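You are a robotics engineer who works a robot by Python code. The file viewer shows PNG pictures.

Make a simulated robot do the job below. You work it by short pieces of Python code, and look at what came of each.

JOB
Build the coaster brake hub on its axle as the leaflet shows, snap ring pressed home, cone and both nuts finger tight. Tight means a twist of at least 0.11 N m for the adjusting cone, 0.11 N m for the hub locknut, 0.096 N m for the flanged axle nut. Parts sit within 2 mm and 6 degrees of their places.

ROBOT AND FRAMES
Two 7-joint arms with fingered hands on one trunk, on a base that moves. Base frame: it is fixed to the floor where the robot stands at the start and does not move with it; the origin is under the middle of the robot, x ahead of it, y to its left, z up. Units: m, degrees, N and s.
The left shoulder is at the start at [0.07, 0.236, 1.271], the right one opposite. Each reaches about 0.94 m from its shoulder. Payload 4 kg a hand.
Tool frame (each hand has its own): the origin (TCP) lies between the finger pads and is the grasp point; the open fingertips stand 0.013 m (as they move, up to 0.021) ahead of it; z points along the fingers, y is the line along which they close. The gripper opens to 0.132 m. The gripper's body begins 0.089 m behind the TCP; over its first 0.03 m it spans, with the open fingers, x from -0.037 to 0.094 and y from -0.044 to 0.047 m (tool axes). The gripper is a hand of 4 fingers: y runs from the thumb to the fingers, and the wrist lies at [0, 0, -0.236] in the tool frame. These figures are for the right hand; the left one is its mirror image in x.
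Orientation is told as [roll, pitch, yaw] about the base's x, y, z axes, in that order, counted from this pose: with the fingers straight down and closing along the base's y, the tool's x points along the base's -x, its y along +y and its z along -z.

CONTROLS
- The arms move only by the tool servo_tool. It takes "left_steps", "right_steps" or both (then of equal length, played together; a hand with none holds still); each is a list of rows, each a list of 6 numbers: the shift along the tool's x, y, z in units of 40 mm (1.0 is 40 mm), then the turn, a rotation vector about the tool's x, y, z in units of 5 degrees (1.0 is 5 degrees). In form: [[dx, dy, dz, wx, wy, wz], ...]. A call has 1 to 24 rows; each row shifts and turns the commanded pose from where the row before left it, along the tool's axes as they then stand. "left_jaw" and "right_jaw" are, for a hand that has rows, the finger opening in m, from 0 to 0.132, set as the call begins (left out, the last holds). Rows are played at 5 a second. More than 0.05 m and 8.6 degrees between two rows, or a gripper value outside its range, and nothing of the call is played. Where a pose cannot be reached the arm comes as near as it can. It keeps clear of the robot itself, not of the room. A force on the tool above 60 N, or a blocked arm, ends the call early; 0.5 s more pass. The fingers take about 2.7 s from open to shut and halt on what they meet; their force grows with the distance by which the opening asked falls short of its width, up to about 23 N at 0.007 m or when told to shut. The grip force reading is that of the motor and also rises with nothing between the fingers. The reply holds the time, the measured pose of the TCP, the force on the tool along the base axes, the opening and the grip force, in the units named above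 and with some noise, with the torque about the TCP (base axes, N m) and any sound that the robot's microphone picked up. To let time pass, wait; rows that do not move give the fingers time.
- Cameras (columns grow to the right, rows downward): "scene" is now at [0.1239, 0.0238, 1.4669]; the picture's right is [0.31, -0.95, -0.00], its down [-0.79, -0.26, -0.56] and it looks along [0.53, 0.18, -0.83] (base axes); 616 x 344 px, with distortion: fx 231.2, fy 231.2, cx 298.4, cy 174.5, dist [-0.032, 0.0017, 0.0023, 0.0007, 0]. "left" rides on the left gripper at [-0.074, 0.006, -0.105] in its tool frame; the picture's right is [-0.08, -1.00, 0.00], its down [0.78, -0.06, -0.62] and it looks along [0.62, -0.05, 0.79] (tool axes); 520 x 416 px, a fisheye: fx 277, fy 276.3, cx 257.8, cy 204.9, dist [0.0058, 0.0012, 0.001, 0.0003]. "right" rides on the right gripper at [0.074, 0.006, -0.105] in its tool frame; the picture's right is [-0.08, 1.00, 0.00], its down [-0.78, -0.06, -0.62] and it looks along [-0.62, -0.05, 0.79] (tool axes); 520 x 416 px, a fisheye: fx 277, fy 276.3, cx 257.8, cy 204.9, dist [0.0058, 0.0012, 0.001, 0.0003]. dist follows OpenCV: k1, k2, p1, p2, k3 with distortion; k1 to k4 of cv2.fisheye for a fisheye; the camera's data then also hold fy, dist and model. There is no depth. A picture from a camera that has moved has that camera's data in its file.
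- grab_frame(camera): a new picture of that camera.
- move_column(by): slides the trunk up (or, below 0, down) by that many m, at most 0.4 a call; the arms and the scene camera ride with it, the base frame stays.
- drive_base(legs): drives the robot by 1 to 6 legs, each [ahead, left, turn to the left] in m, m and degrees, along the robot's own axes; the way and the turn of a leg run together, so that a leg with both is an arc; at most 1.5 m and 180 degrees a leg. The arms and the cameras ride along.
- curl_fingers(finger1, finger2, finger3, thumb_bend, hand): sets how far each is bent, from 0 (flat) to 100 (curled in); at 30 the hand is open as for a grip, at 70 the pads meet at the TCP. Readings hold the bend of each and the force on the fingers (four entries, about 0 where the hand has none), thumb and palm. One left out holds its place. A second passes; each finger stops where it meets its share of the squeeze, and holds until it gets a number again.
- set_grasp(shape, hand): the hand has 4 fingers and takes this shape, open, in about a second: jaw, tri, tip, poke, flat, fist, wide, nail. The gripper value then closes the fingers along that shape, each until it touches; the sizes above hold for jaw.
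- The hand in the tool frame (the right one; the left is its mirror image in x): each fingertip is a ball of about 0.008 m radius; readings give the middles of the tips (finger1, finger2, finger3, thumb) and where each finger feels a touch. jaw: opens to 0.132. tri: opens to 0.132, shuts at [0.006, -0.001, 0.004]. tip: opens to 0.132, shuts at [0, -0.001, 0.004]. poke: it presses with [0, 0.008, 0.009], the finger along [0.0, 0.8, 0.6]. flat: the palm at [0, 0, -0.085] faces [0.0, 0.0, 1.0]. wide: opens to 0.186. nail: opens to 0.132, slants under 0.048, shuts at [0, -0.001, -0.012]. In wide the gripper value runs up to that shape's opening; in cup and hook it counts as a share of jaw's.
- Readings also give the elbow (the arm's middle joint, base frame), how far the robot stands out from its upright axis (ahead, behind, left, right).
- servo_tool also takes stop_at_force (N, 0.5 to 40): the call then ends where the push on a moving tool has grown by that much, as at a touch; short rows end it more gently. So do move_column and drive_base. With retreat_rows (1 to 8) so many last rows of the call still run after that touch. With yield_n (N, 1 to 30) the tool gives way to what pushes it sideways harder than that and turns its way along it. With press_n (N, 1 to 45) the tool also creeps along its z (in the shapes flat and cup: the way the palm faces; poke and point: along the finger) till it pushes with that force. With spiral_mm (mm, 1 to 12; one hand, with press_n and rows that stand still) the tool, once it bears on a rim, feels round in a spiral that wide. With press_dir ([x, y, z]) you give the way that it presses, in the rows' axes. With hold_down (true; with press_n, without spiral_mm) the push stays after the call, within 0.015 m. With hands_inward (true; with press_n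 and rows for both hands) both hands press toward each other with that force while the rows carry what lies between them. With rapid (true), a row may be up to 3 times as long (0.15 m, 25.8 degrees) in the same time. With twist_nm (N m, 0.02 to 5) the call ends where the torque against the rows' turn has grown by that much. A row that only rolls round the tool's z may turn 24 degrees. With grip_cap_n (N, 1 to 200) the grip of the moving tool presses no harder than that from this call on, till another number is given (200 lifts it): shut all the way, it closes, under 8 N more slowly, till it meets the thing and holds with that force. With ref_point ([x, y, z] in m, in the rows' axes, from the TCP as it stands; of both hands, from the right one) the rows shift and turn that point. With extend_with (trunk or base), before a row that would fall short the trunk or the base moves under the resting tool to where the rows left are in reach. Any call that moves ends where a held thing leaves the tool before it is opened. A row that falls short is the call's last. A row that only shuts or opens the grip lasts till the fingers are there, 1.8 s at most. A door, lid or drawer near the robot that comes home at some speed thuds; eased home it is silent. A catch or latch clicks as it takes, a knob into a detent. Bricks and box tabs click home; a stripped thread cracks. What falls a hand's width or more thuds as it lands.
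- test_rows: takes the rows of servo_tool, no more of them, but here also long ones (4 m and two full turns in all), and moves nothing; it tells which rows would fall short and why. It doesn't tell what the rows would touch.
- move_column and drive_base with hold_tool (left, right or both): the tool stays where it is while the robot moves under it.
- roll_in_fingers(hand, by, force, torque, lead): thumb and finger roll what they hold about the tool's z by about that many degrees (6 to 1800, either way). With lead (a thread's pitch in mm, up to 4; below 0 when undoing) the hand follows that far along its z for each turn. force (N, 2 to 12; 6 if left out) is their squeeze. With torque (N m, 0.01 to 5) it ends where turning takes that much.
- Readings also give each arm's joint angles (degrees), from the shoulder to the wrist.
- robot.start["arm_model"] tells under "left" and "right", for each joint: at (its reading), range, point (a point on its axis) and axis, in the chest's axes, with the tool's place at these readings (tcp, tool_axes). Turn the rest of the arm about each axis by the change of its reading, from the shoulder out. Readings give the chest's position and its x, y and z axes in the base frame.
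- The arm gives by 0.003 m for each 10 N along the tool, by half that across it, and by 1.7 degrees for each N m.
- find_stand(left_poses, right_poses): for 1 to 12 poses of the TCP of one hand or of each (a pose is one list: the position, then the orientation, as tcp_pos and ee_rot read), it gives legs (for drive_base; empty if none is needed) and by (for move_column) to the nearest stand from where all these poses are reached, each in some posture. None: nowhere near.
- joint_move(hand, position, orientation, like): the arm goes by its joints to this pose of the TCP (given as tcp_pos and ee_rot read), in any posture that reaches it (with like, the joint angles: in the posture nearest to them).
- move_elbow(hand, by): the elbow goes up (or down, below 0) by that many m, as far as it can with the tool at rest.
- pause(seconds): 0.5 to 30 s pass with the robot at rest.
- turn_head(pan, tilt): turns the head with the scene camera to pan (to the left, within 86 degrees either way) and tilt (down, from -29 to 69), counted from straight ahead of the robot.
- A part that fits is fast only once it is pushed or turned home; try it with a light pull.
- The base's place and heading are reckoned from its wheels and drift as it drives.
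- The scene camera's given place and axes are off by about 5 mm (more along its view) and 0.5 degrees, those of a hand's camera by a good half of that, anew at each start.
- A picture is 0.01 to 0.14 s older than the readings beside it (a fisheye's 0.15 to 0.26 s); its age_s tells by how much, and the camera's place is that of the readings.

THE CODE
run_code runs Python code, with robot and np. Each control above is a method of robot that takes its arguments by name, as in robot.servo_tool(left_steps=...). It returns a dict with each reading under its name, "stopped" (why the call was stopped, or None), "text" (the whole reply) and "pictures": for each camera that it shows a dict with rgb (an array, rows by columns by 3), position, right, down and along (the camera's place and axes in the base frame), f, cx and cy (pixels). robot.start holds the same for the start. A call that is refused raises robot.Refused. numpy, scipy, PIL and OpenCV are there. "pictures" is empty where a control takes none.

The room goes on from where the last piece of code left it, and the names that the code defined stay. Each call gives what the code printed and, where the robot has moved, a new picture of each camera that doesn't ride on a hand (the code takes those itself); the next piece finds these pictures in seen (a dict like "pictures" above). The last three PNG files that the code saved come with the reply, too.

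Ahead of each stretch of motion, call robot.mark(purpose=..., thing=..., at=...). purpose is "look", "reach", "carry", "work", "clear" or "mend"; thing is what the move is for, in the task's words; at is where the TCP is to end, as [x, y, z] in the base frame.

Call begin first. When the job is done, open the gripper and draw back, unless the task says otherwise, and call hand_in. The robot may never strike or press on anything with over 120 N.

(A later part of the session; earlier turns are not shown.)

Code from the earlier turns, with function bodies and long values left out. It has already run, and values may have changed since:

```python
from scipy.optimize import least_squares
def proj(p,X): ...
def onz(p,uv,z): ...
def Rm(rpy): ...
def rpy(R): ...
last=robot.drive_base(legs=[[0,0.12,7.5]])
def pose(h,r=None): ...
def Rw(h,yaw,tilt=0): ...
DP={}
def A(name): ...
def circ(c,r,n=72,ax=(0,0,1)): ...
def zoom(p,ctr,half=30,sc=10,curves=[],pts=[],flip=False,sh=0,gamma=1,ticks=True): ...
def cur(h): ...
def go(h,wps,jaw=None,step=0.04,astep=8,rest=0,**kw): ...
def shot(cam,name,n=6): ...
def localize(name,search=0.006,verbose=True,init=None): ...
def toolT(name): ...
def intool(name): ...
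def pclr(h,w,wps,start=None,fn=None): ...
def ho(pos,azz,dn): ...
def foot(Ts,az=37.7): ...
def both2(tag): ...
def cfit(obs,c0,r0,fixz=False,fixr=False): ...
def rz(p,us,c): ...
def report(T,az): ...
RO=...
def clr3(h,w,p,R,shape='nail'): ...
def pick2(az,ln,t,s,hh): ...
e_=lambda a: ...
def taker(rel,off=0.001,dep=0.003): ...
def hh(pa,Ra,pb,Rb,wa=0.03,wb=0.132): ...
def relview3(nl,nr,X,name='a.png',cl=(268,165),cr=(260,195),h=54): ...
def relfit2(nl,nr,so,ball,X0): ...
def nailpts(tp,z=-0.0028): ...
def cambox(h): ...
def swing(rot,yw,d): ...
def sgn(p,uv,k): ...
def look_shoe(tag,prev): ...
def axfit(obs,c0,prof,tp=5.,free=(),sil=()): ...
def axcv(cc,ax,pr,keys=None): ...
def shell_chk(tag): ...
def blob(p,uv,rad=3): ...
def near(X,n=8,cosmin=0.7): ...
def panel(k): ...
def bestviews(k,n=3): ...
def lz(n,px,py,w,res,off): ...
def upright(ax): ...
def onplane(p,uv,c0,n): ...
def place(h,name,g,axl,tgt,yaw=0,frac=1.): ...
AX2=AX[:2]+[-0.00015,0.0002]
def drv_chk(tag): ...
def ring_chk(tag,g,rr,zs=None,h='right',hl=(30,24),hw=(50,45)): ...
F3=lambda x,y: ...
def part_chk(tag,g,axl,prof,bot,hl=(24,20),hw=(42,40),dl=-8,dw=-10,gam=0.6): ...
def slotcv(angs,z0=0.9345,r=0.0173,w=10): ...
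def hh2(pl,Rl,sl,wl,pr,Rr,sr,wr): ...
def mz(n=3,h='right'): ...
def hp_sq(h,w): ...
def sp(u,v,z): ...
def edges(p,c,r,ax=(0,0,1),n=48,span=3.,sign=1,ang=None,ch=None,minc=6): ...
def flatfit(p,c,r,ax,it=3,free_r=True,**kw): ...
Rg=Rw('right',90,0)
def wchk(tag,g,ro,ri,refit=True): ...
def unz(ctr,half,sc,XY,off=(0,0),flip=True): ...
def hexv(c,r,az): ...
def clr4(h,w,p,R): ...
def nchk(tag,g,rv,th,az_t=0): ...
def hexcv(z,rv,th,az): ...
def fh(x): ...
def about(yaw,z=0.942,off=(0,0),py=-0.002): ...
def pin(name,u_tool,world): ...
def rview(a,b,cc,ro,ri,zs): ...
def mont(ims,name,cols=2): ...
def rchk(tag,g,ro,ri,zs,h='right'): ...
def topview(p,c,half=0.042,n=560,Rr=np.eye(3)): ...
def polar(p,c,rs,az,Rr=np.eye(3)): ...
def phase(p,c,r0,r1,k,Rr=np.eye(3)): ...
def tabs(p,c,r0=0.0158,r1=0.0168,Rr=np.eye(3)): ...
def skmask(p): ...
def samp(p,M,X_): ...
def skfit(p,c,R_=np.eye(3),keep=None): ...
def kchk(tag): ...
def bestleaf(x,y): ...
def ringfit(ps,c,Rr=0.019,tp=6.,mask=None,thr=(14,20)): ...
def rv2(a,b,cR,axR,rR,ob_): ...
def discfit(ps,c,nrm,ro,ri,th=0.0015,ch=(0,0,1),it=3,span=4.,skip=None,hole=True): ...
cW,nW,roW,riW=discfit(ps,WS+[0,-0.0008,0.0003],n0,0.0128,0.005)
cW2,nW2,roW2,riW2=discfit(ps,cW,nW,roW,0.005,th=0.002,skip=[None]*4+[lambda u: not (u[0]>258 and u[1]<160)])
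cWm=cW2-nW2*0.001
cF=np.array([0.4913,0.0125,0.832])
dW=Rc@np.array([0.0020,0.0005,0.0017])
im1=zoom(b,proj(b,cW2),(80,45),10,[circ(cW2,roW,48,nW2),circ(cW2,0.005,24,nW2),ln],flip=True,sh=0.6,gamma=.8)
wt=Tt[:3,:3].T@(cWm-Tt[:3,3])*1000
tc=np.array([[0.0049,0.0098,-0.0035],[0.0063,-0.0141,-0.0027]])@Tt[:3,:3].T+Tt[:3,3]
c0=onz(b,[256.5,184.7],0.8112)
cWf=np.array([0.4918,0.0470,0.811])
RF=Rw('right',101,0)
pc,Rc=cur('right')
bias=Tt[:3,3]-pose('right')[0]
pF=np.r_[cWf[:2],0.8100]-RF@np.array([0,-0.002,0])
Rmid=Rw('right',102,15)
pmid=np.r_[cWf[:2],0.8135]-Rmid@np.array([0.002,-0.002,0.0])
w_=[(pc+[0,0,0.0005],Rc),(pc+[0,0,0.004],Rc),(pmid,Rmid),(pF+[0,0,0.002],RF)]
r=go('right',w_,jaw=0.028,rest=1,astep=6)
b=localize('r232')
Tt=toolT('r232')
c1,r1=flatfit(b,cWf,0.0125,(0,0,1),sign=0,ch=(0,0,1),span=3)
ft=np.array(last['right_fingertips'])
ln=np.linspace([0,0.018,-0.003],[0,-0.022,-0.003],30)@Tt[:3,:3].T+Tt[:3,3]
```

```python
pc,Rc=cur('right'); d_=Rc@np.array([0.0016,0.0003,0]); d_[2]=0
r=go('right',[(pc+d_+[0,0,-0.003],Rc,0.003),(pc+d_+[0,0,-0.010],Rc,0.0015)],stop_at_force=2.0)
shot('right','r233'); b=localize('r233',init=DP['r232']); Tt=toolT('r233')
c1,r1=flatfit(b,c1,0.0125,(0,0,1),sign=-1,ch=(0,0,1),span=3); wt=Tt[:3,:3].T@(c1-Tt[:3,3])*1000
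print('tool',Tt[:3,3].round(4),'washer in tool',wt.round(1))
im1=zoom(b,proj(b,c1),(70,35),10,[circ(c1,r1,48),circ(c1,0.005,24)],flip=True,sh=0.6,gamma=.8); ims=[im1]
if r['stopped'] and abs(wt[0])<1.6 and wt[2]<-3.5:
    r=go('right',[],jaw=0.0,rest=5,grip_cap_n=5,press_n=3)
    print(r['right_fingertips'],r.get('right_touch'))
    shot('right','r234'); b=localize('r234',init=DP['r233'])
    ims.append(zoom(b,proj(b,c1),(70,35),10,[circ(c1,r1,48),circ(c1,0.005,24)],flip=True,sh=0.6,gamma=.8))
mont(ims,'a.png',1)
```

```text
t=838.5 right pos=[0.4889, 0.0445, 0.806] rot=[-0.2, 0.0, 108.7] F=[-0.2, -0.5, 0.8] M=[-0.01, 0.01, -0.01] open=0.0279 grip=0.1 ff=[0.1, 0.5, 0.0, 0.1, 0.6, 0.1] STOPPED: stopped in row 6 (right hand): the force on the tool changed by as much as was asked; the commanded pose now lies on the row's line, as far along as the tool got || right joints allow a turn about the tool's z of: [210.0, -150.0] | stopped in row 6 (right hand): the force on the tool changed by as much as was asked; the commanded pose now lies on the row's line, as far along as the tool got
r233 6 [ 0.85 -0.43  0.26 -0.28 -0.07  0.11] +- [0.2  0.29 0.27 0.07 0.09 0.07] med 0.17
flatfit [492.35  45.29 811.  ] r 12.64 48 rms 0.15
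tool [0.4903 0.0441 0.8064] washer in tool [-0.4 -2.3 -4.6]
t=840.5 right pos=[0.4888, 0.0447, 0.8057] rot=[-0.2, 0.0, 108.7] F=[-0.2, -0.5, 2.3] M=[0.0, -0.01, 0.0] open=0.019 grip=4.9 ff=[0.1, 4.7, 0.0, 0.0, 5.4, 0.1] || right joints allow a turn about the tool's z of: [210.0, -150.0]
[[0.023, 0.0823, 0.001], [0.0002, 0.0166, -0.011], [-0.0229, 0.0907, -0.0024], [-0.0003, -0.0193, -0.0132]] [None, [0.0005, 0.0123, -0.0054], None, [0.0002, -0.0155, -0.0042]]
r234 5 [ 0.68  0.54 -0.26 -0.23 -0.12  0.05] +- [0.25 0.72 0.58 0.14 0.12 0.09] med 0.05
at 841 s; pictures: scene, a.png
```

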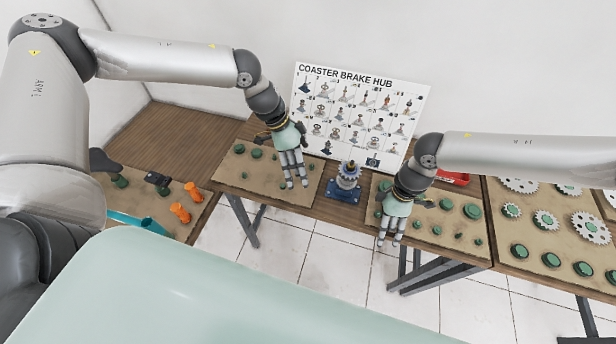

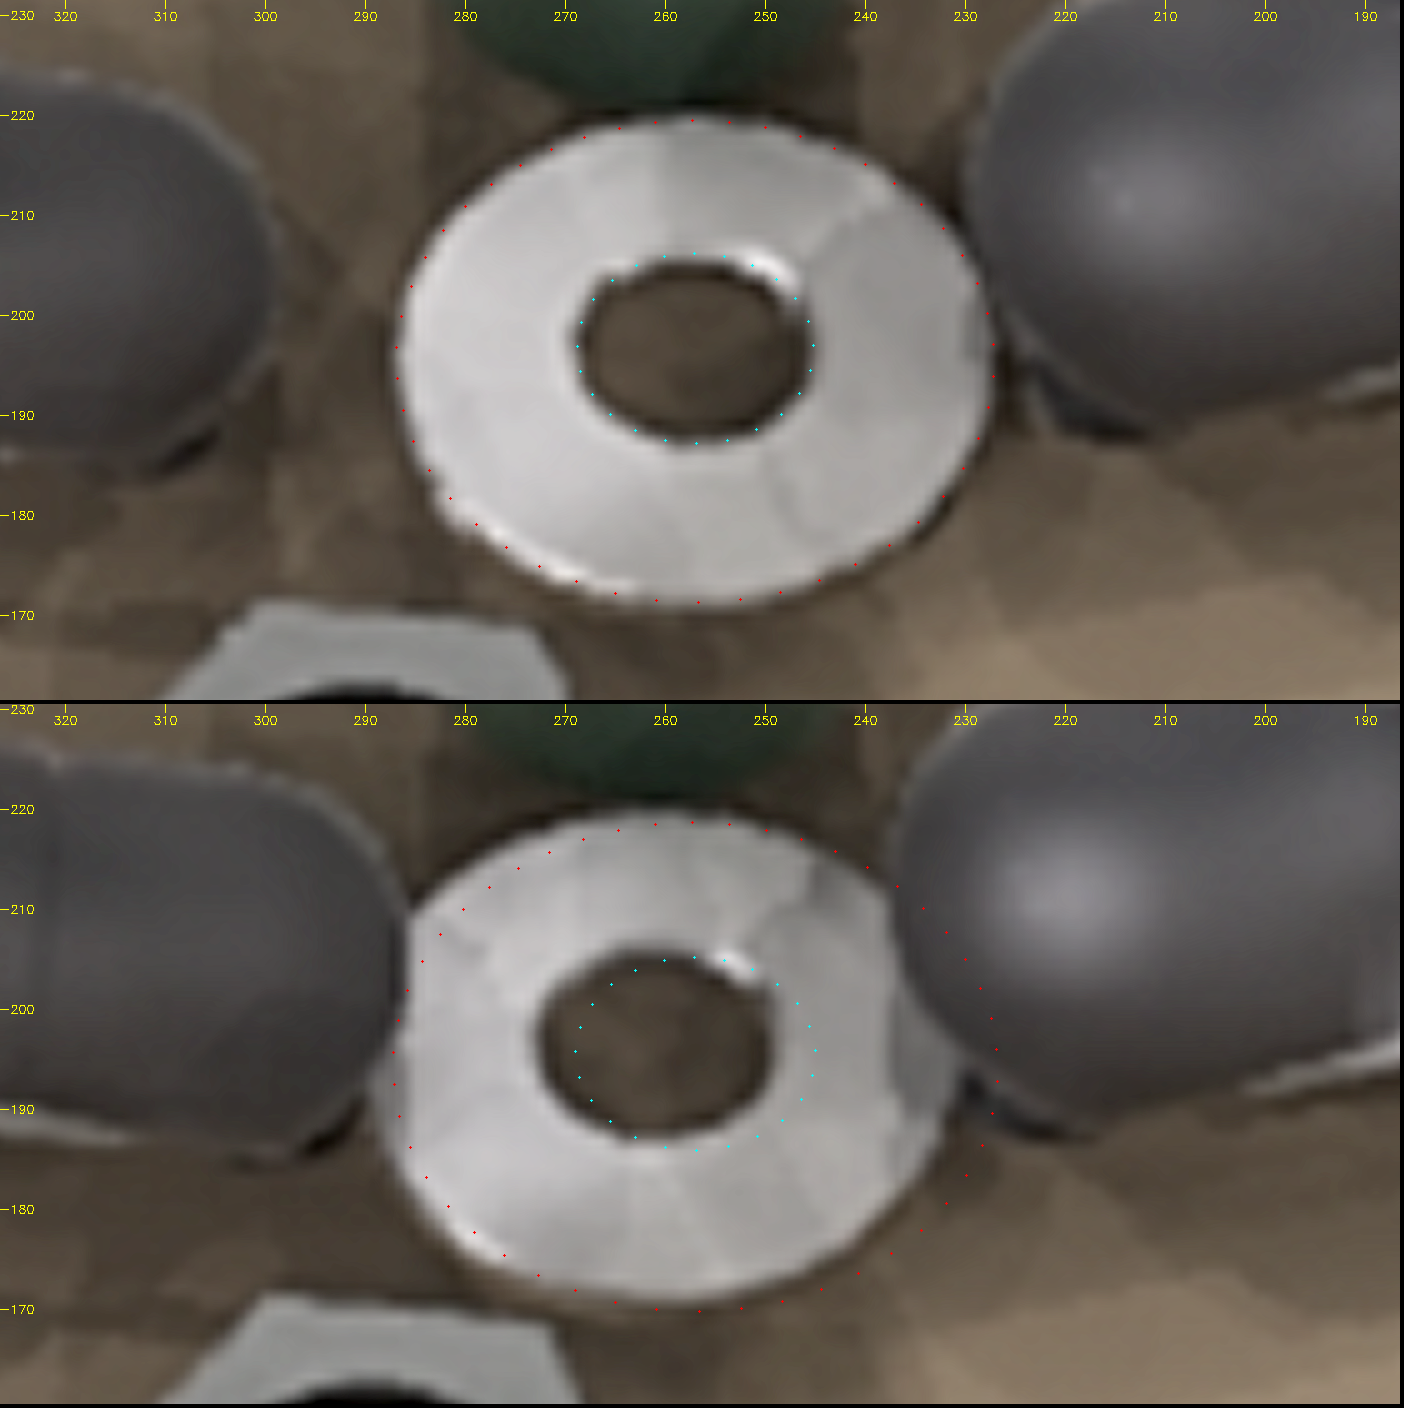

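```python
gWs=np.array([-0.0002,-0.0009,-0.0053])
pc,Rc=cur('right'); tgt=np.r_[AX2,0.976]-Rg@np.r_[gWs[:2],0]
w_=[(pc+[0,0,0.024],Rc,0.008),(np.array([0.500,0.085,0.905]),Rw('right',97,0),0.03),(np.array([0.514,0.150,0.975]),Rw('right',92,0),0.03),(tgt+[-0.001,-0.010,0.005],Rg,0.02),(tgt,Rg,0.006)]
pclr('right',0.019,w_,fn=clr4)
robot.mark(purpose='carry',thing='silver washer',at=[float(v) for v in np.r_[tgt[:2],0.9495].round(4)])
r=go('right',w_,rest=1)
a,b,cc=wchk('235',gWs,0.0125,0.005)
q=intool('r235'); g1,r1=flatfit(q,gWs,0.0125,(0,0,1),sign=-1,ch=(0,0,1),span=3,ang=lambda u:abs(u[0]-260)<21)
print(r['right_fingertips'],r.get('right_touch'))
```

```text
{'pegS': 8.9, 'swash': -4.5, 'fnut': 14.2, 'pegSk': 15.5}
{'pegS': 19.5, 'swash': 16.8, 'fnut': 20.9}
{}
{'axle': 18.3}
{'axle': 13.7}
t=844.5 right pos=[0.5208, 0.1921, 0.976] rot=[0.0, 0.1, 97.8] F=[0.5, 0.8, -0.2] M=[-0.04, -0.01, 0.0] open=0.018 grip=5.2 ff=[0.0, 3.9, 0.0, 0.1, 3.9, 0.0] || right joints allow a turn about the tool's z of: [180.0, -180.0]
   read-cmd [-0.4 -0.7  0.  -0.1 -0.   0.1]
l235 31 [ 0.71 -0.52 -0.59 -0.1  -0.   -0.09] +- [0.17 0.13 0.16 0.03 0.04 0.04] med 0.20
r235 27 [ 1.41  1.1  -0.72 -0.2   0.15  0.19] +- [0.15 0.17 0.17 0.05 0.06 0.04] med 0.09
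centre-AX [1.41 0.93] 0.9807
flatfit [ 0.87 -0.93 -5.3 ] r 12.32 23 rms 0.38
[[0.023, 0.0823, 0.001], [0.0002, 0.0166, -0.011], [-0.023, 0.0862, 0.0], [-0.0001, -0.0197, -0.0121]] [None, [0.0019, 0.0103, -0.0042], None, [-0.0009, -0.0139, -0.0047]]
at 844 s; pictures: scene, a.png
```

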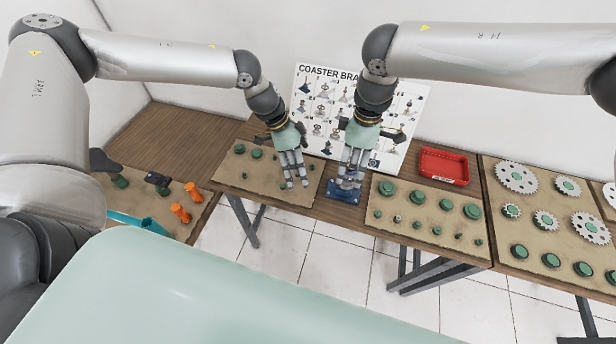

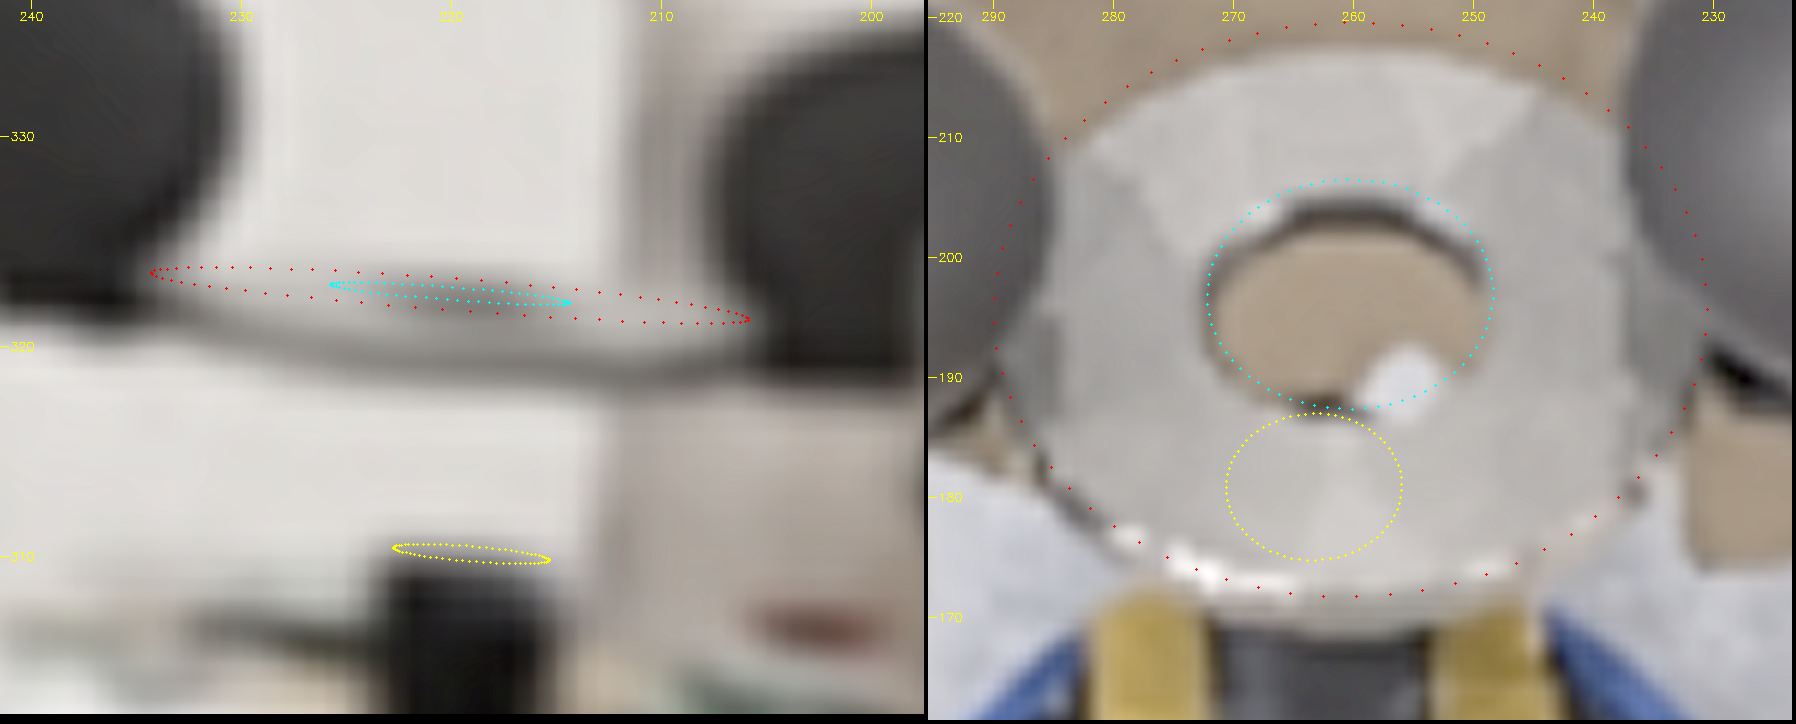

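```python
gWs=np.array([0.0002,-0.0008,-0.0052]); Tt=toolT('r235')
axw=np.array([0,np.sin(np.radians(3.5)),np.cos(np.radians(3.5))]); axl=Tt[:3,:3].T@axw
pn,Rn=place('right','r235',gWs,axl,np.r_[AX2+[-0.0001,-0.0001],0.9745]); print((pn-cur('right')[0]).round(4),rpy(Rn).round(1))
r=go('right',[(pn,Rn,0.003)],stop_at_force=1.5,rest=1)
a,b,cc=wchk('236',gWs,0.0125,0.005)
```

```text
[-0.0016 -0.0001 -0.0061] [-0.5 -3.5 97.7]
t=845.5 right pos=[0.5204, 0.1944, 0.969] rot=[-0.2, -3.2, 97.9] F=[0.2, -0.4, 0.0] M=[0.01, 0.04, 0.01] open=0.018 grip=4.9 ff=[0.0, 3.9, 0.1, 0.0, 3.9, 0.1] || right joints allow a turn about the tool's z of: [180.0, -180.0]
   read-cmd [ 0.8  1.7 -0.9 -0.3  0.2  0.2]
l236 32 [ 0.81 -0.74 -0.63 -0.09 -0.01 -0.09] +- [0.17 0.13 0.16 0.03 0.04 0.04] med 0.18
r236 27 [ 1.41 -0.31 -0.19 -0.75  0.33  0.08] +- [0.16 0.18 0.19 0.05 0.07 0.04] med 0.09
centre-AX [ 0.13 -0.59] 0.9746
at 845 s; pictures: scene, a.png
```

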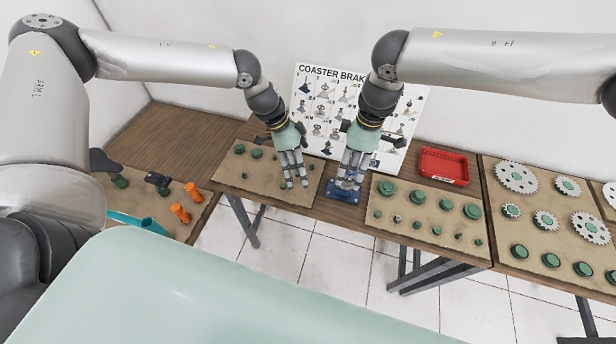

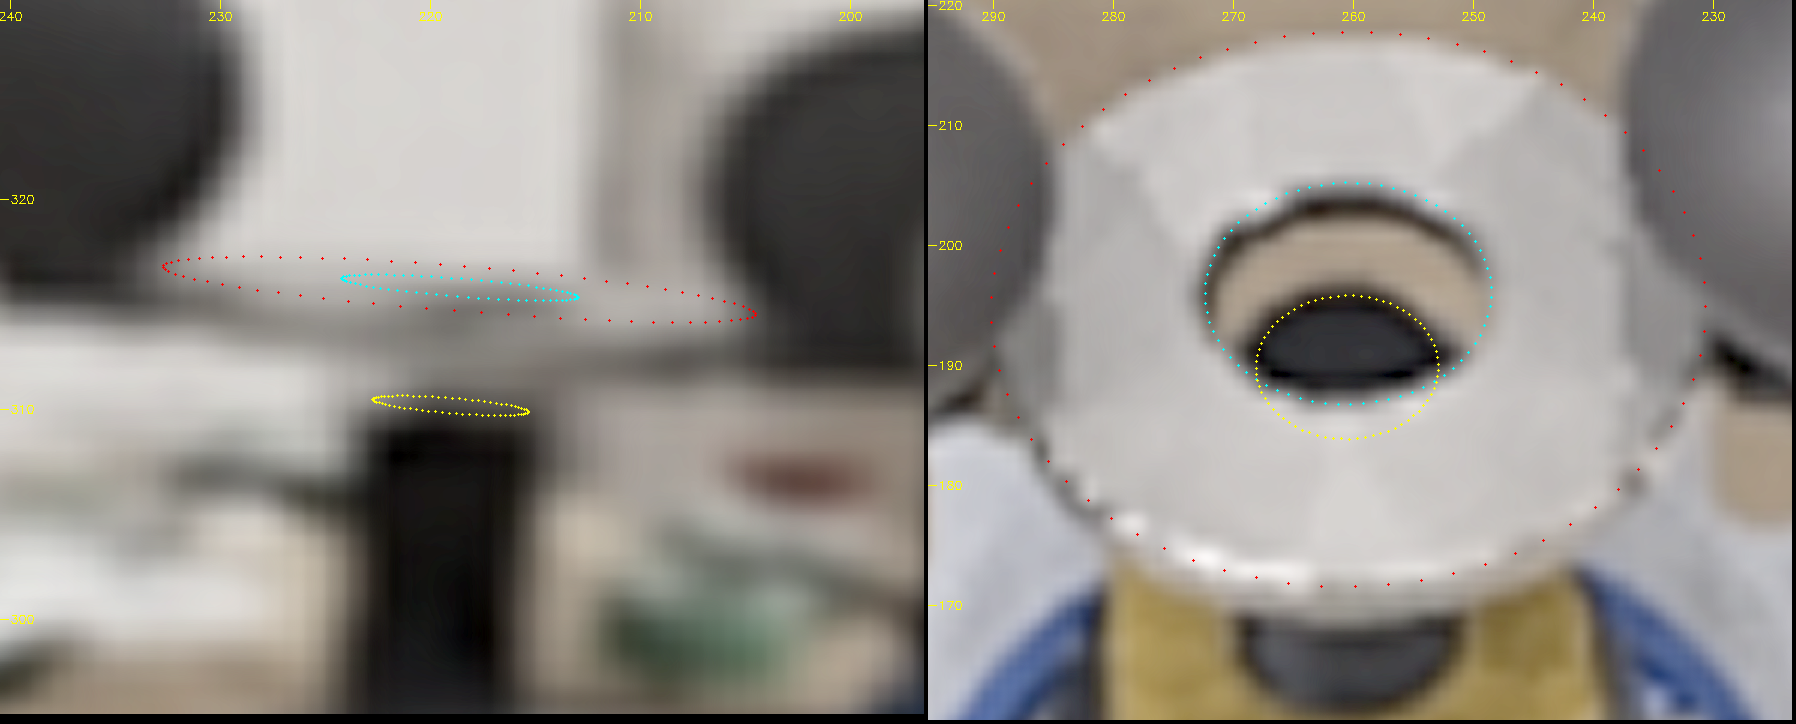

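```python
pc,Rc=cur('right'); d_=np.array([-0.0002,0.0005,0])
r=go('right',[(pc+d_+[0,0,-0.002],Rc,0.002),(pc+d_+[0,0,-0.008],Rc,0.002),(pc+d_+[0,0,-0.017],Rc,0.004),(pc+d_+[0,0,-0.023],Rc,0.0015)],stop_at_force=2.0)
a,b,cc=wchk('237',gWs,0.0125,0.005); print(r['right_fingertips'],r.get('right_touch'))
```

```text
t=847.1 right pos=[0.522, 0.1921, 0.9642] rot=[-0.2, -3.2, 97.9] F=[0.8, 2.2, -0.6] M=[-0.01, -0.01, 0.03] open=0.0181 grip=4.7 ff=[0.1, 3.5, 0.1, 0.0, 4.4, 0.1] STOPPED: stopped in row 6 (right hand): the force on the tool changed by as much as was asked; the commanded pose now lies on the row's line, as far along as the tool got || right joints allow a turn about the tool's z of: [180.0, -180.0] | stopped in row 6 (right hand): the force on the tool changed by as much as was asked; the commanded pose now lies on the row's line, as far along as the tool got
l237 31 [ 0.86 -0.33 -0.73 -0.1  -0.01 -0.07] +- [0.17 0.13 0.17 0.03 0.04 0.04] med 0.20
r237 25 [-0.76  0.8  -0.7  -0.12  0.09  0.04] +- [0.16 0.18 0.2  0.05 0.07 0.05] med 0.08
centre-AX [-0.03 -0.45] 0.9689
[[0.023, 0.0823, 0.001], [0.0002, 0.0166, -0.011], [-0.023, 0.0862, 0.0], [-0.0003, -0.0204, -0.0124]] [None, [0.0007, 0.0104, -0.0041], None, [0.0, -0.0156, -0.0038]]
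at 847 s; pictures: scene, a.png
```

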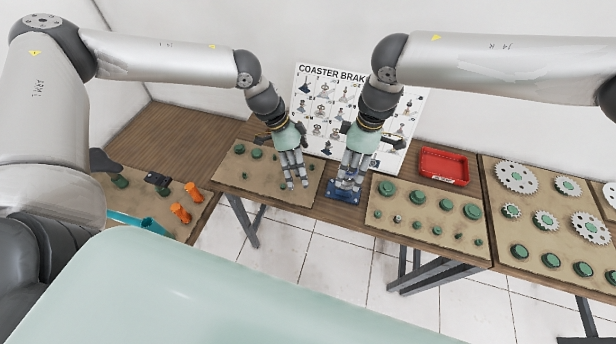

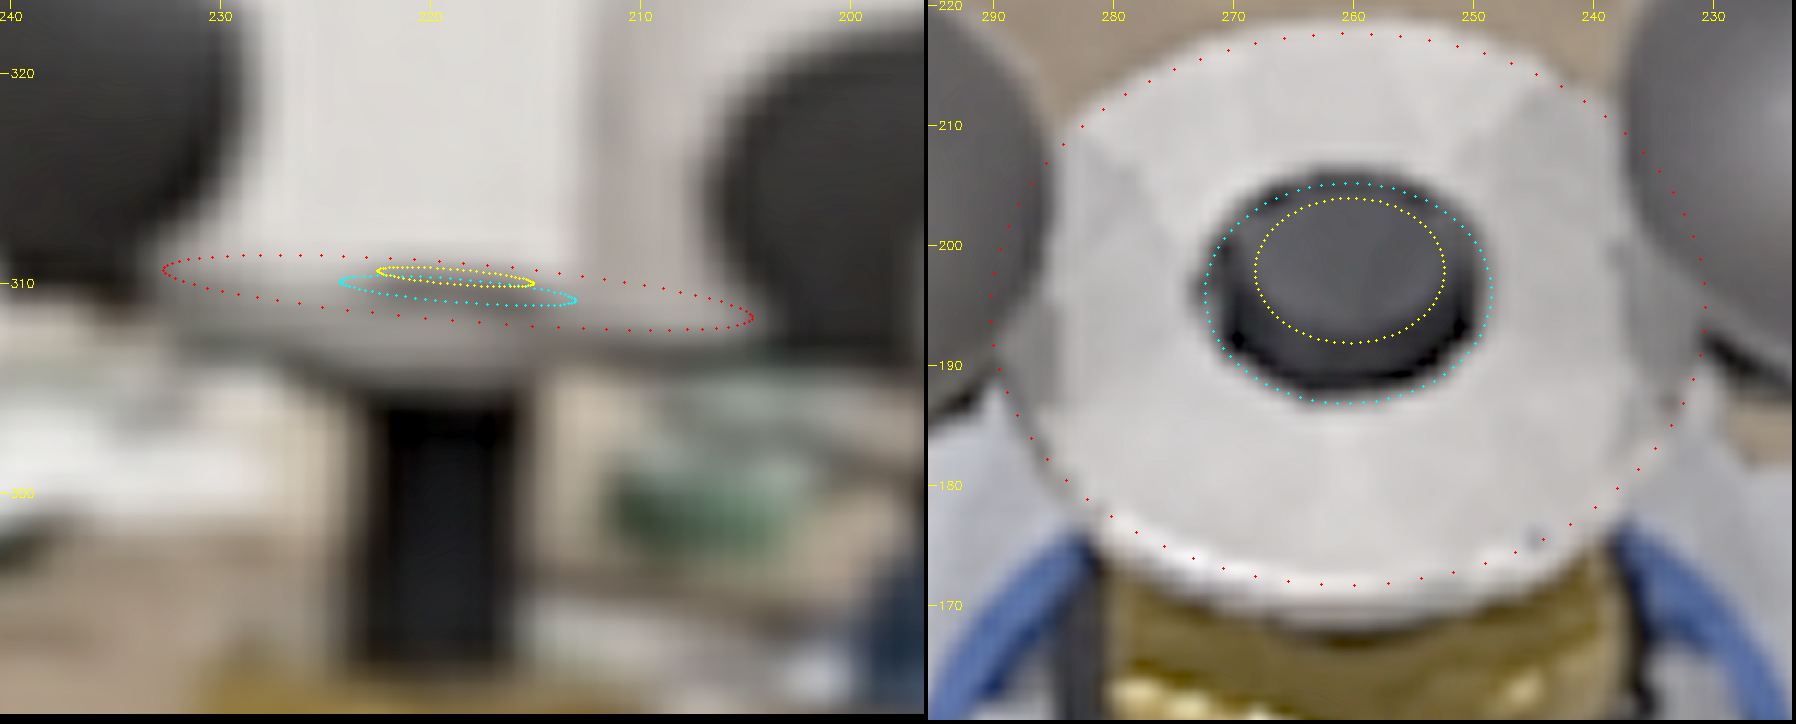

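```python
pc,Rc=cur('right'); d_=np.array([0.0001,0.0007,0])
r=go('right',[(pc+d_+[0,0,-0.0005],Rc,0.002),(pc+d_+[0,0,-0.011],Rc,0.003),(pc+d_+[0,0,-0.0175],Rc,0.0015)],stop_at_force=3.0)
a,b,cc=wchk('238',gWs,0.0125,0.005); print(r['right_fingertips'],r.get('right_touch'))
```

```text
t=849.4 right pos=[0.5228, 0.1934, 0.9495] rot=[-0.2, -3.2, 97.9] F=[-0.9, 0.1, 1.3] M=[0.02, -0.02, -0.01] open=0.0181 grip=5.1 ff=[0.1, 5.4, 0.0, 0.1, 4.2, 0.0] STOPPED: stopped in row 9 (right hand): the force on the tool changed by as much as was asked; the commanded pose now lies on the row's line, as far along as the tool got || right joints allow a turn about the tool's z of: [180.0, -180.0] | stopped in row 9 (right hand): the force on the tool changed by as much as was asked; the commanded pose now lies on the row's line, as far along as the tool got
l238 31 [ 0.62 -0.45 -0.58 -0.09 -0.01 -0.08] +- [0.17 0.13 0.16 0.03 0.04 0.04] med 0.21
r238 23 [-1.15  0.01 -0.3  -0.1   0.14  0.02] +- [0.14 0.16 0.19 0.05 0.07 0.04] med 0.08
centre-AX [0.47 0.19] 0.9549
[[0.023, 0.0823, 0.001], [0.0002, 0.0166, -0.011], [-0.023, 0.0862, 0.0], [-0.0003, -0.0204, -0.0124]] [None, [0.001, 0.011, -0.0041], None, [0.0001, -0.0135, -0.0039]]
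at 849 s; pictures: scene, a.png
```

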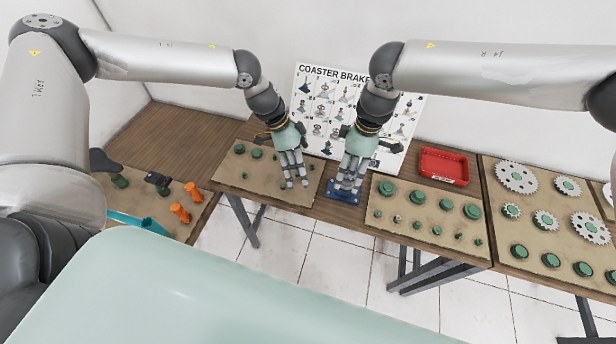

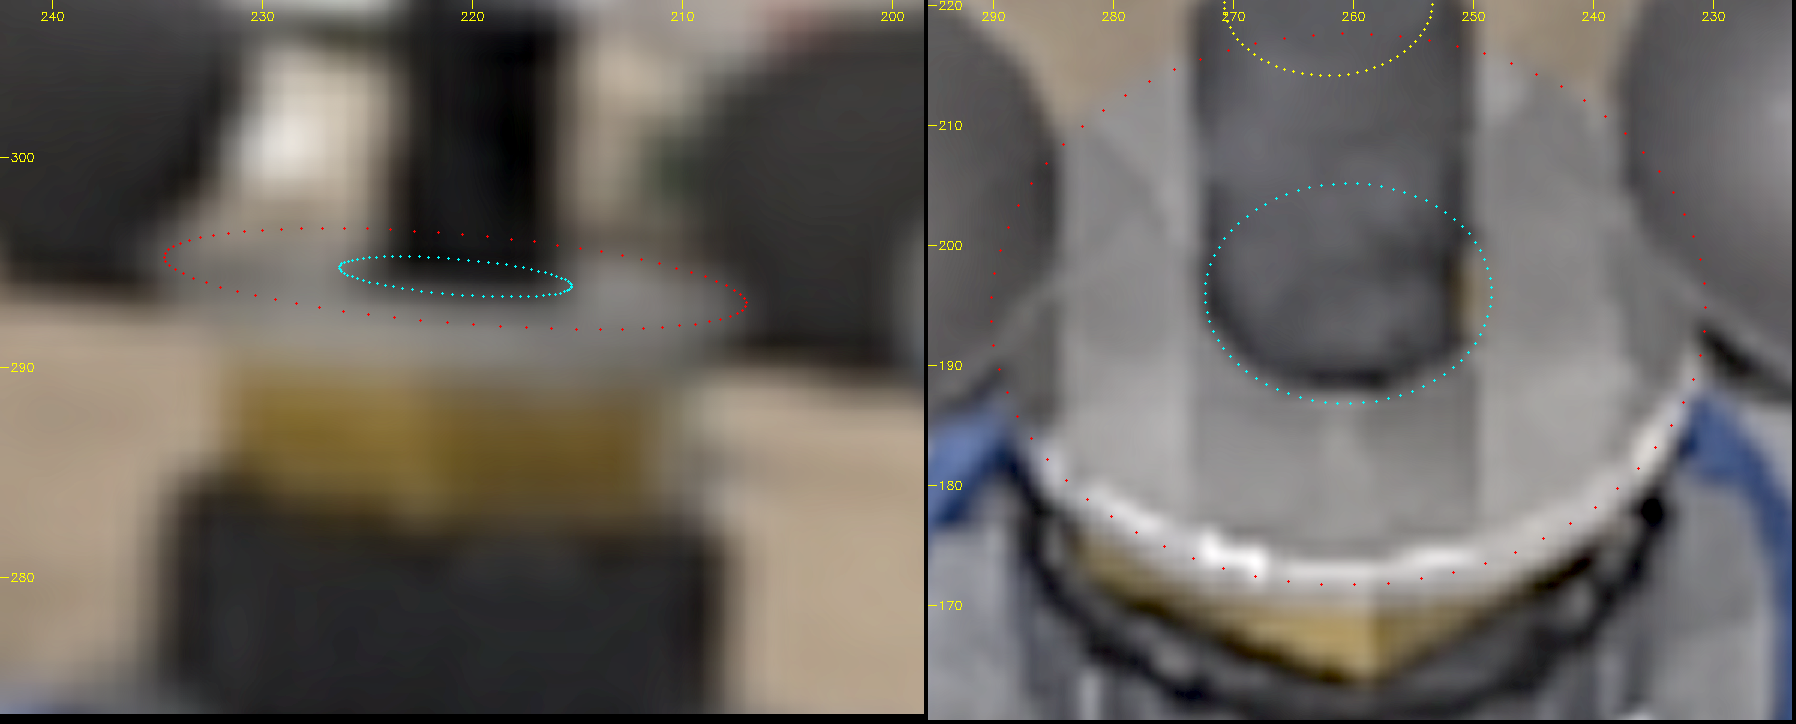

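```python
obsF=[]
p=A('r228'); obsF.append((p,unz([286.6,134.7],(66,66),6,[(225,335),(340,262),(545,365),(432,440),(250,425)])))
p=A('r174'); obsF.append((p,unz([246.3,100.5],(52,52),7,[(1177,205),(1302,262),(1310,420),(1182,483),(1053,420),(1050,268)],off=(796,0))))
p=A('l93'); obsF.append((p,unz([493.8,111.8],(45,45),8,[(305,993),(392,1075),(383,1242),(275,1312),(190,1220),(205,1075)],off=(0,796))))
def fF(x):
    V=hexv(cF+x[:3]/1000,0.00866+x[4]/1000,7.7+x[3]); o=[]
    for p,us in obsF:
        U=proj(p,V)
        for u in us: j=np.linalg.norm(U-u,axis=1).argmin(); o+=list(U[j]-u)
    return np.array(o)
s=least_squares(fF,np.zeros(5),loss='soft_l1'); print(s.x.round(2),s.fun.std().round(2)); cF2=cF+s.x[:3]/1000; azF=7.7+s.x[3]; rvF=0.00866+s.x[4]/1000; print(cF2,azF,rvF)
ims=[]
for nm in ['r228','r231','r234','r145']:
    p=A(nm); d=np.linalg.norm(p['position']-cF2); hw=int(0.018*277/d)+4
    V=hexv(cF2,rvF,azF); E=np.concatenate([np.linspace(V[i],V[(i+1)%6],8) for i in range(6)])
    ims.append(zoom(p,proj(p,cF2-[0,0,0.005]),(hw,hw),max(3,int(400/hw)),[np.r_[E,E-[0,0,0.009]],circ(cF2,0.00475,24),circ(cF2-[0,0,0.0095],0.0105,48),circ(cF2-[0,0,0.011],0.0105,48)],sh=0.5,gamma=1.0,flip=True))
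mont(ims,'a.png',2)
```

```text
[-0.11 -1.43  0.21 -0.62  0.01] 0.84
[0.4912 0.0111 0.8322] 7.0796520036850366 0.008668619044031038
at 849 s; pictures: a.png
```

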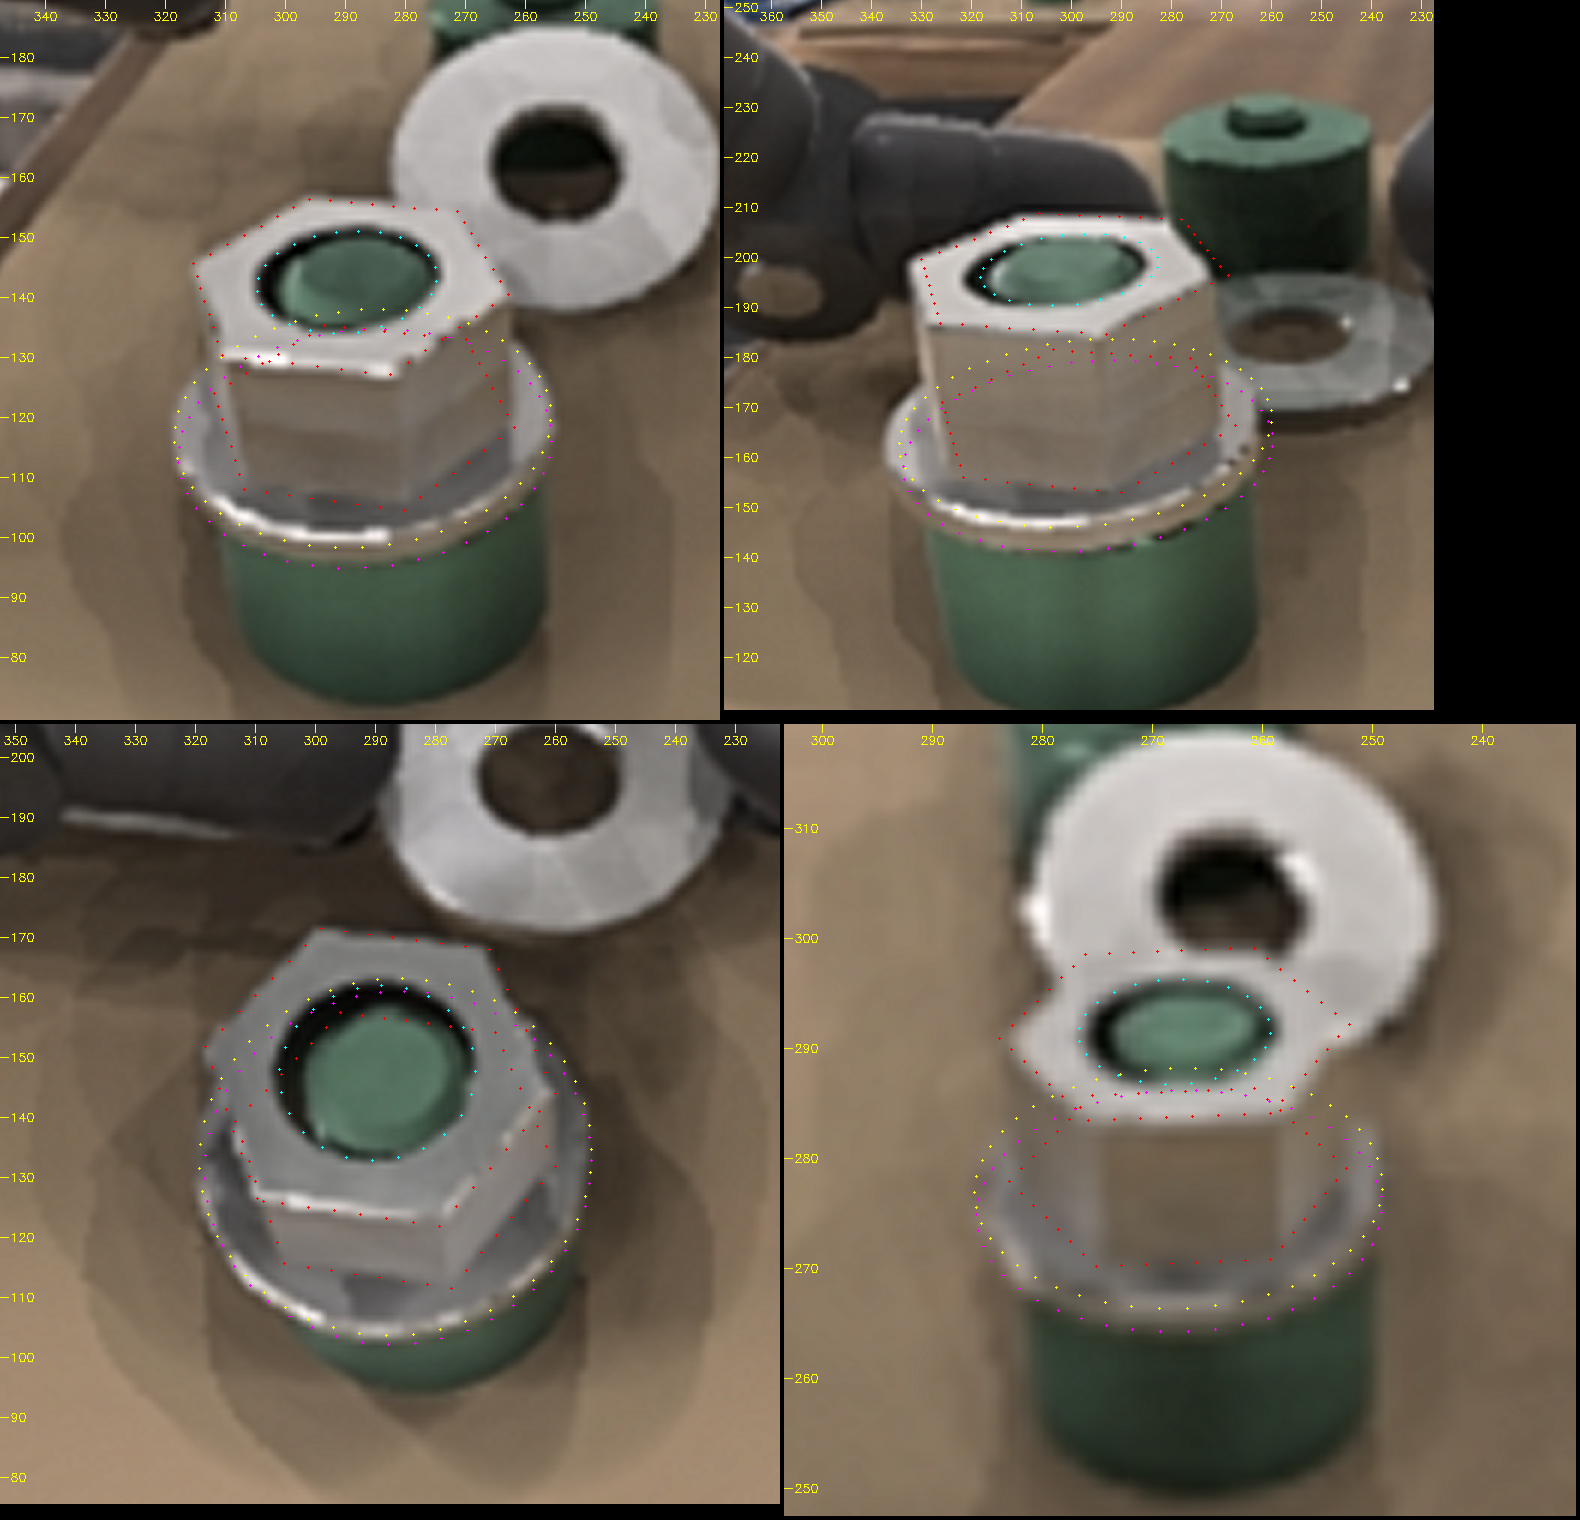

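```python
RO.pop('swash',None); RO['fnut']=(0.4911,0.0111,0.0105,0.8322)
RN=Rm([0,0,67.1]); gF=np.array([0.0,-0.0015,-0.0105]); pN=cF2-RN@gF; print(pN)
print({k:v for k,v in clr3('right',0.028,pN,RN).items() if v<30})
p0,R_0=cur('right')
w1=[(p0+[0,0,0.0002],R_0),(p0+[0,0,0.0004],R_0),(p0+[0,-0.002,0.006],R_0,0.007),(np.array([0.518,0.150,0.956]),Rw('right',88,0),0.025)]
w2=[(np.array([0.497,0.045,0.895]),Rm([0,0,74]),0.035),(pN+[0,0.002,0.036],RN,0.025),(pN+[0,0,0.018],RN,0.01)]
pclr('right',0.029,w1+w2,fn=clr4)
robot.mark(purpose='clear',thing='silver washer',at=[0.518,0.150,0.956])
r=go('right',w1,jaw=0.029)
if not r['stopped']:
    robot.mark(purpose='reach',thing='flanged axle nut',at=[float(v) for v in pN.round(4)])
    r=go('right',w2,rest=1)
a,b=both2('239'); Tt=toolT('r239')
print(r['right_fingertips']); print('nut in tool',(Tt[:3,:3].T@(cF2-Tt[:3,3])*1000).round(1))
cv_=[circ(np.r_[AX2,0.954],0.0125),circ(np.r_[AX2,0.931],0.019)]
V=hexv(cF2,rvF,azF); E=np.concatenate([np.linspace(V[i],V[(i+1)%6],8) for i in range(6)])
mont([zoom(a,proj(a,np.r_[AX2,0.95]),(40,35),11,cv_,flip=True,sh=0.6,gamma=.8),zoom(b,proj(b,cF2)+[0,10],(55,42),9,[E,circ(cF2,0.00475,24),circ(cF2-[0,0,0.0095],0.0105,48)],flip=True,sh=0.6,gamma=.9)],'a.png')
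```

```text
[0.4898 0.0117 0.8217]
{'mat': 16.6, 'fnut': 3.2}
{'axle': 8.1, 'hub': 9.5}
{'axle': 8.1, 'hub': 9.7}
{'axle': 8.1, 'hub': 10.4}
{'axle': 10.2, 'hub': 15.9}
{}
{}
{'fnut': 14.2}
t=851.9 right pos=[0.5174, 0.1499, 0.957] rot=[-0.2, -0.2, 95.6] F=[-0.9, -0.2, 0.3] M=[0.03, -0.02, 0.01] open=0.0296 grip=0.1 ff=[0.0, 0.0, 0.0, 0.0, 0.0, 0.0] || right joints allow a turn about the tool's z of: [180.0, -180.0]
   read-cmd [-0.6 -0.1  1.   0.2 -0.2 -0.1]
t=854.4 right pos=[0.4883, 0.013, 0.8393] rot=[0.0, 0.0, 67.1] F=[-0.3, -0.4, -0.5] M=[0.0, 0.01, 0.01] open=0.0296 grip=0.0 ff=[0.0, 0.1, 0.0, 0.0, 0.1, 0.0] || right joints allow a turn about the tool's z of: [160.0, -190.0]
   read-cmd [-1.5  1.3 -0.4  0.   0.   0. ]
l239 30 [ 0.84 -0.36 -0.87 -0.08 -0.04 -0.09] +- [0.17 0.13 0.17 0.03 0.05 0.04] med 0.19
r239 5 [-1.38 -0.38 -0.37 -0.16  0.01 -0.11] +- [0.31 0.34 0.42 0.1  0.09 0.1 ] med 0.16
[[0.0227, 0.1027, -0.0126], [0.0005, 0.0227, -0.0112], [-0.0226, 0.1012, -0.0102], [0.0001, -0.0231, -0.0123]]
nut in tool [-0.9 -3.2  7. ]
at 854 s; pictures: scene, a.png
```

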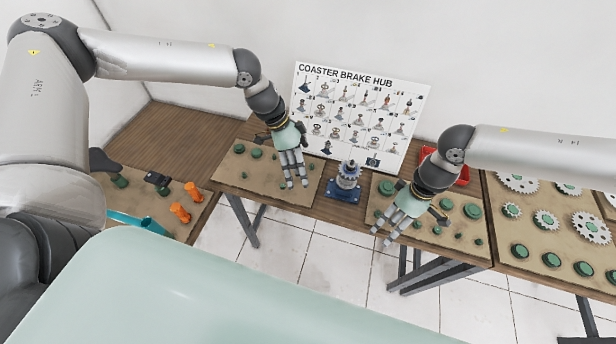

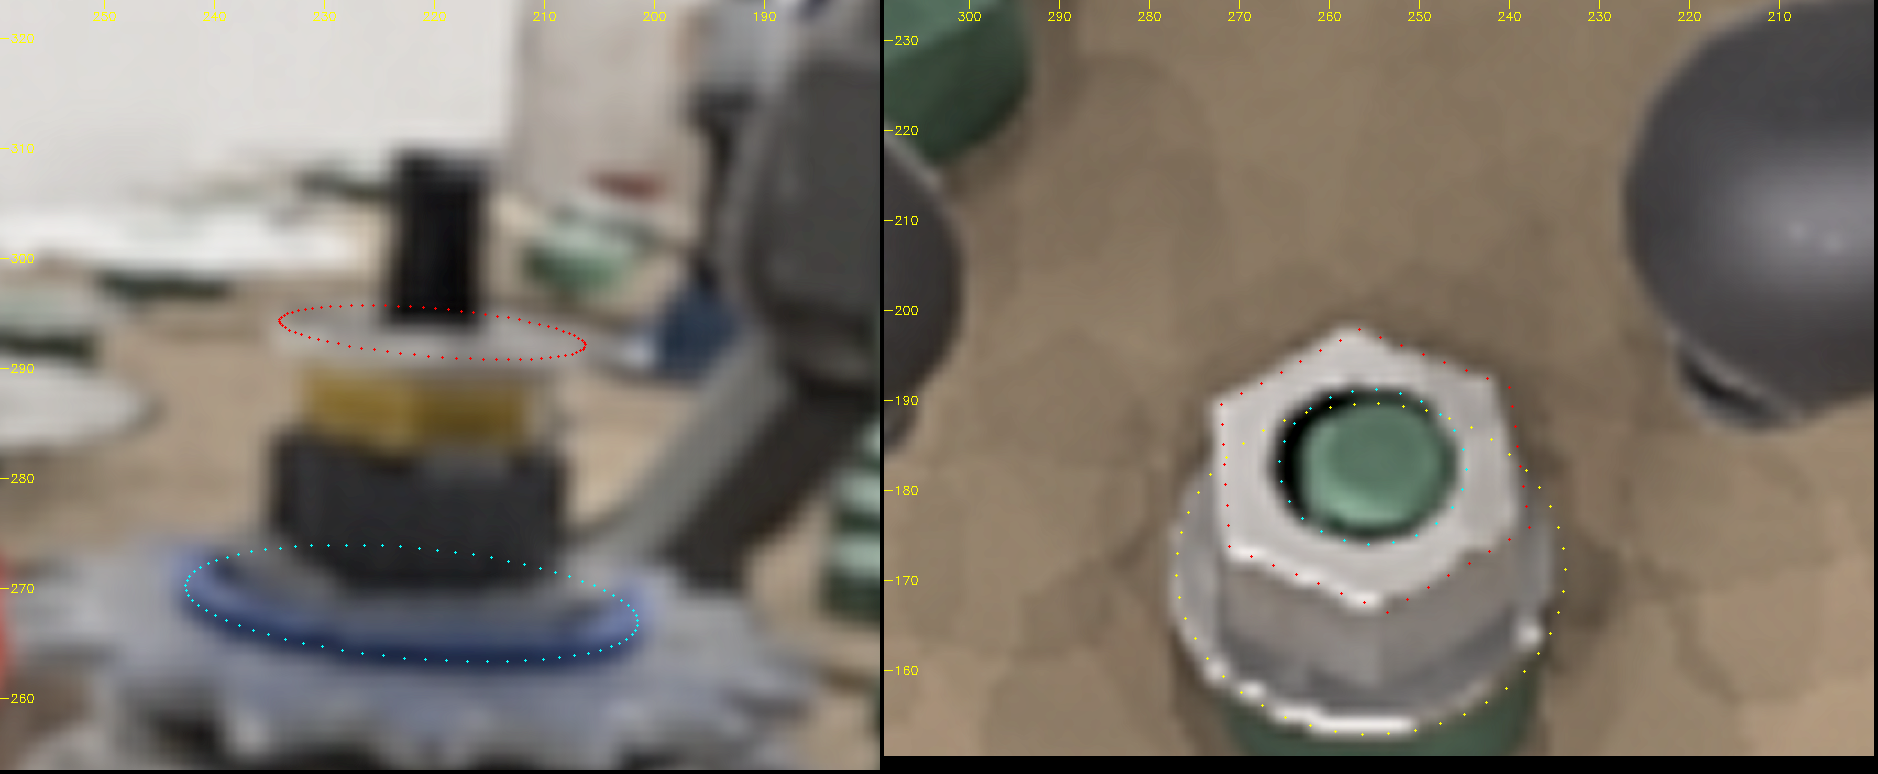

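```python
pc,Rc=cur('right'); cF3=cF2+Tt[:3,:3]@np.array([0,0.0005,0]); d_=Tt[:3,:3]@(Tt[:3,:3].T@(cF3-Tt[:3,3])-np.array([0.0002,-0.0013,-0.0105])); print(d_)
r=go('right',[(pc+d_+[0,0,0.008],Rc,0.005),(pc+d_,Rc,0.003)],stop_at_force=2.5,rest=1)
shot('right','r240'); b=localize('r240',init=DP['r239']); Tt=toolT('r240'); wt=Tt[:3,:3].T@(cF3-Tt[:3,3])*1000; print('nut in tool',wt.round(1),Tt[:3,3].round(4))
V=hexv(cF3,rvF,azF); E=np.concatenate([np.linspace(V[i],V[(i+1)%6],8) for i in range(6)]); ft=np.array(last['right_fingertips']); ln=np.linspace(ft[1],ft[3],30)@Tt[:3,:3].T+Tt[:3,3]
mont([zoom(b,proj(b,cF3)+[0,-5],(55,36),12,[E,circ(cF3,0.00475,24),circ(cF3-[0,0,0.0095],0.0105,48),ln],flip=True,sh=0.6,gamma=.9)],'a.png')
```

```text
[ 0.0017  0.0004 -0.0175]
t=855.8 right pos=[0.4905, 0.0145, 0.8204] rot=[0.0, 0.0, 67.1] F=[-0.3, 0.4, -0.6] M=[-0.01, 0.01, 0.02] open=0.0296 grip=0.0 ff=[0.0, 0.1, 0.0, 0.0, 0.0, 0.0] || right joints allow a turn about the tool's z of: [170.0, -190.0]
   read-cmd [-1.1  2.4 -1.8  0.   0.   0. ]
r240 4 [-1.09  1.09  0.61 -0.04 -0.    0.02] +- [0.29 0.39 0.44 0.13 0.1  0.1 ] med 0.14
nut in tool [  2.2  -1.5 -10.1] [0.4902 0.0139 0.8221]
at 856 s; pictures: scene, a.png
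```

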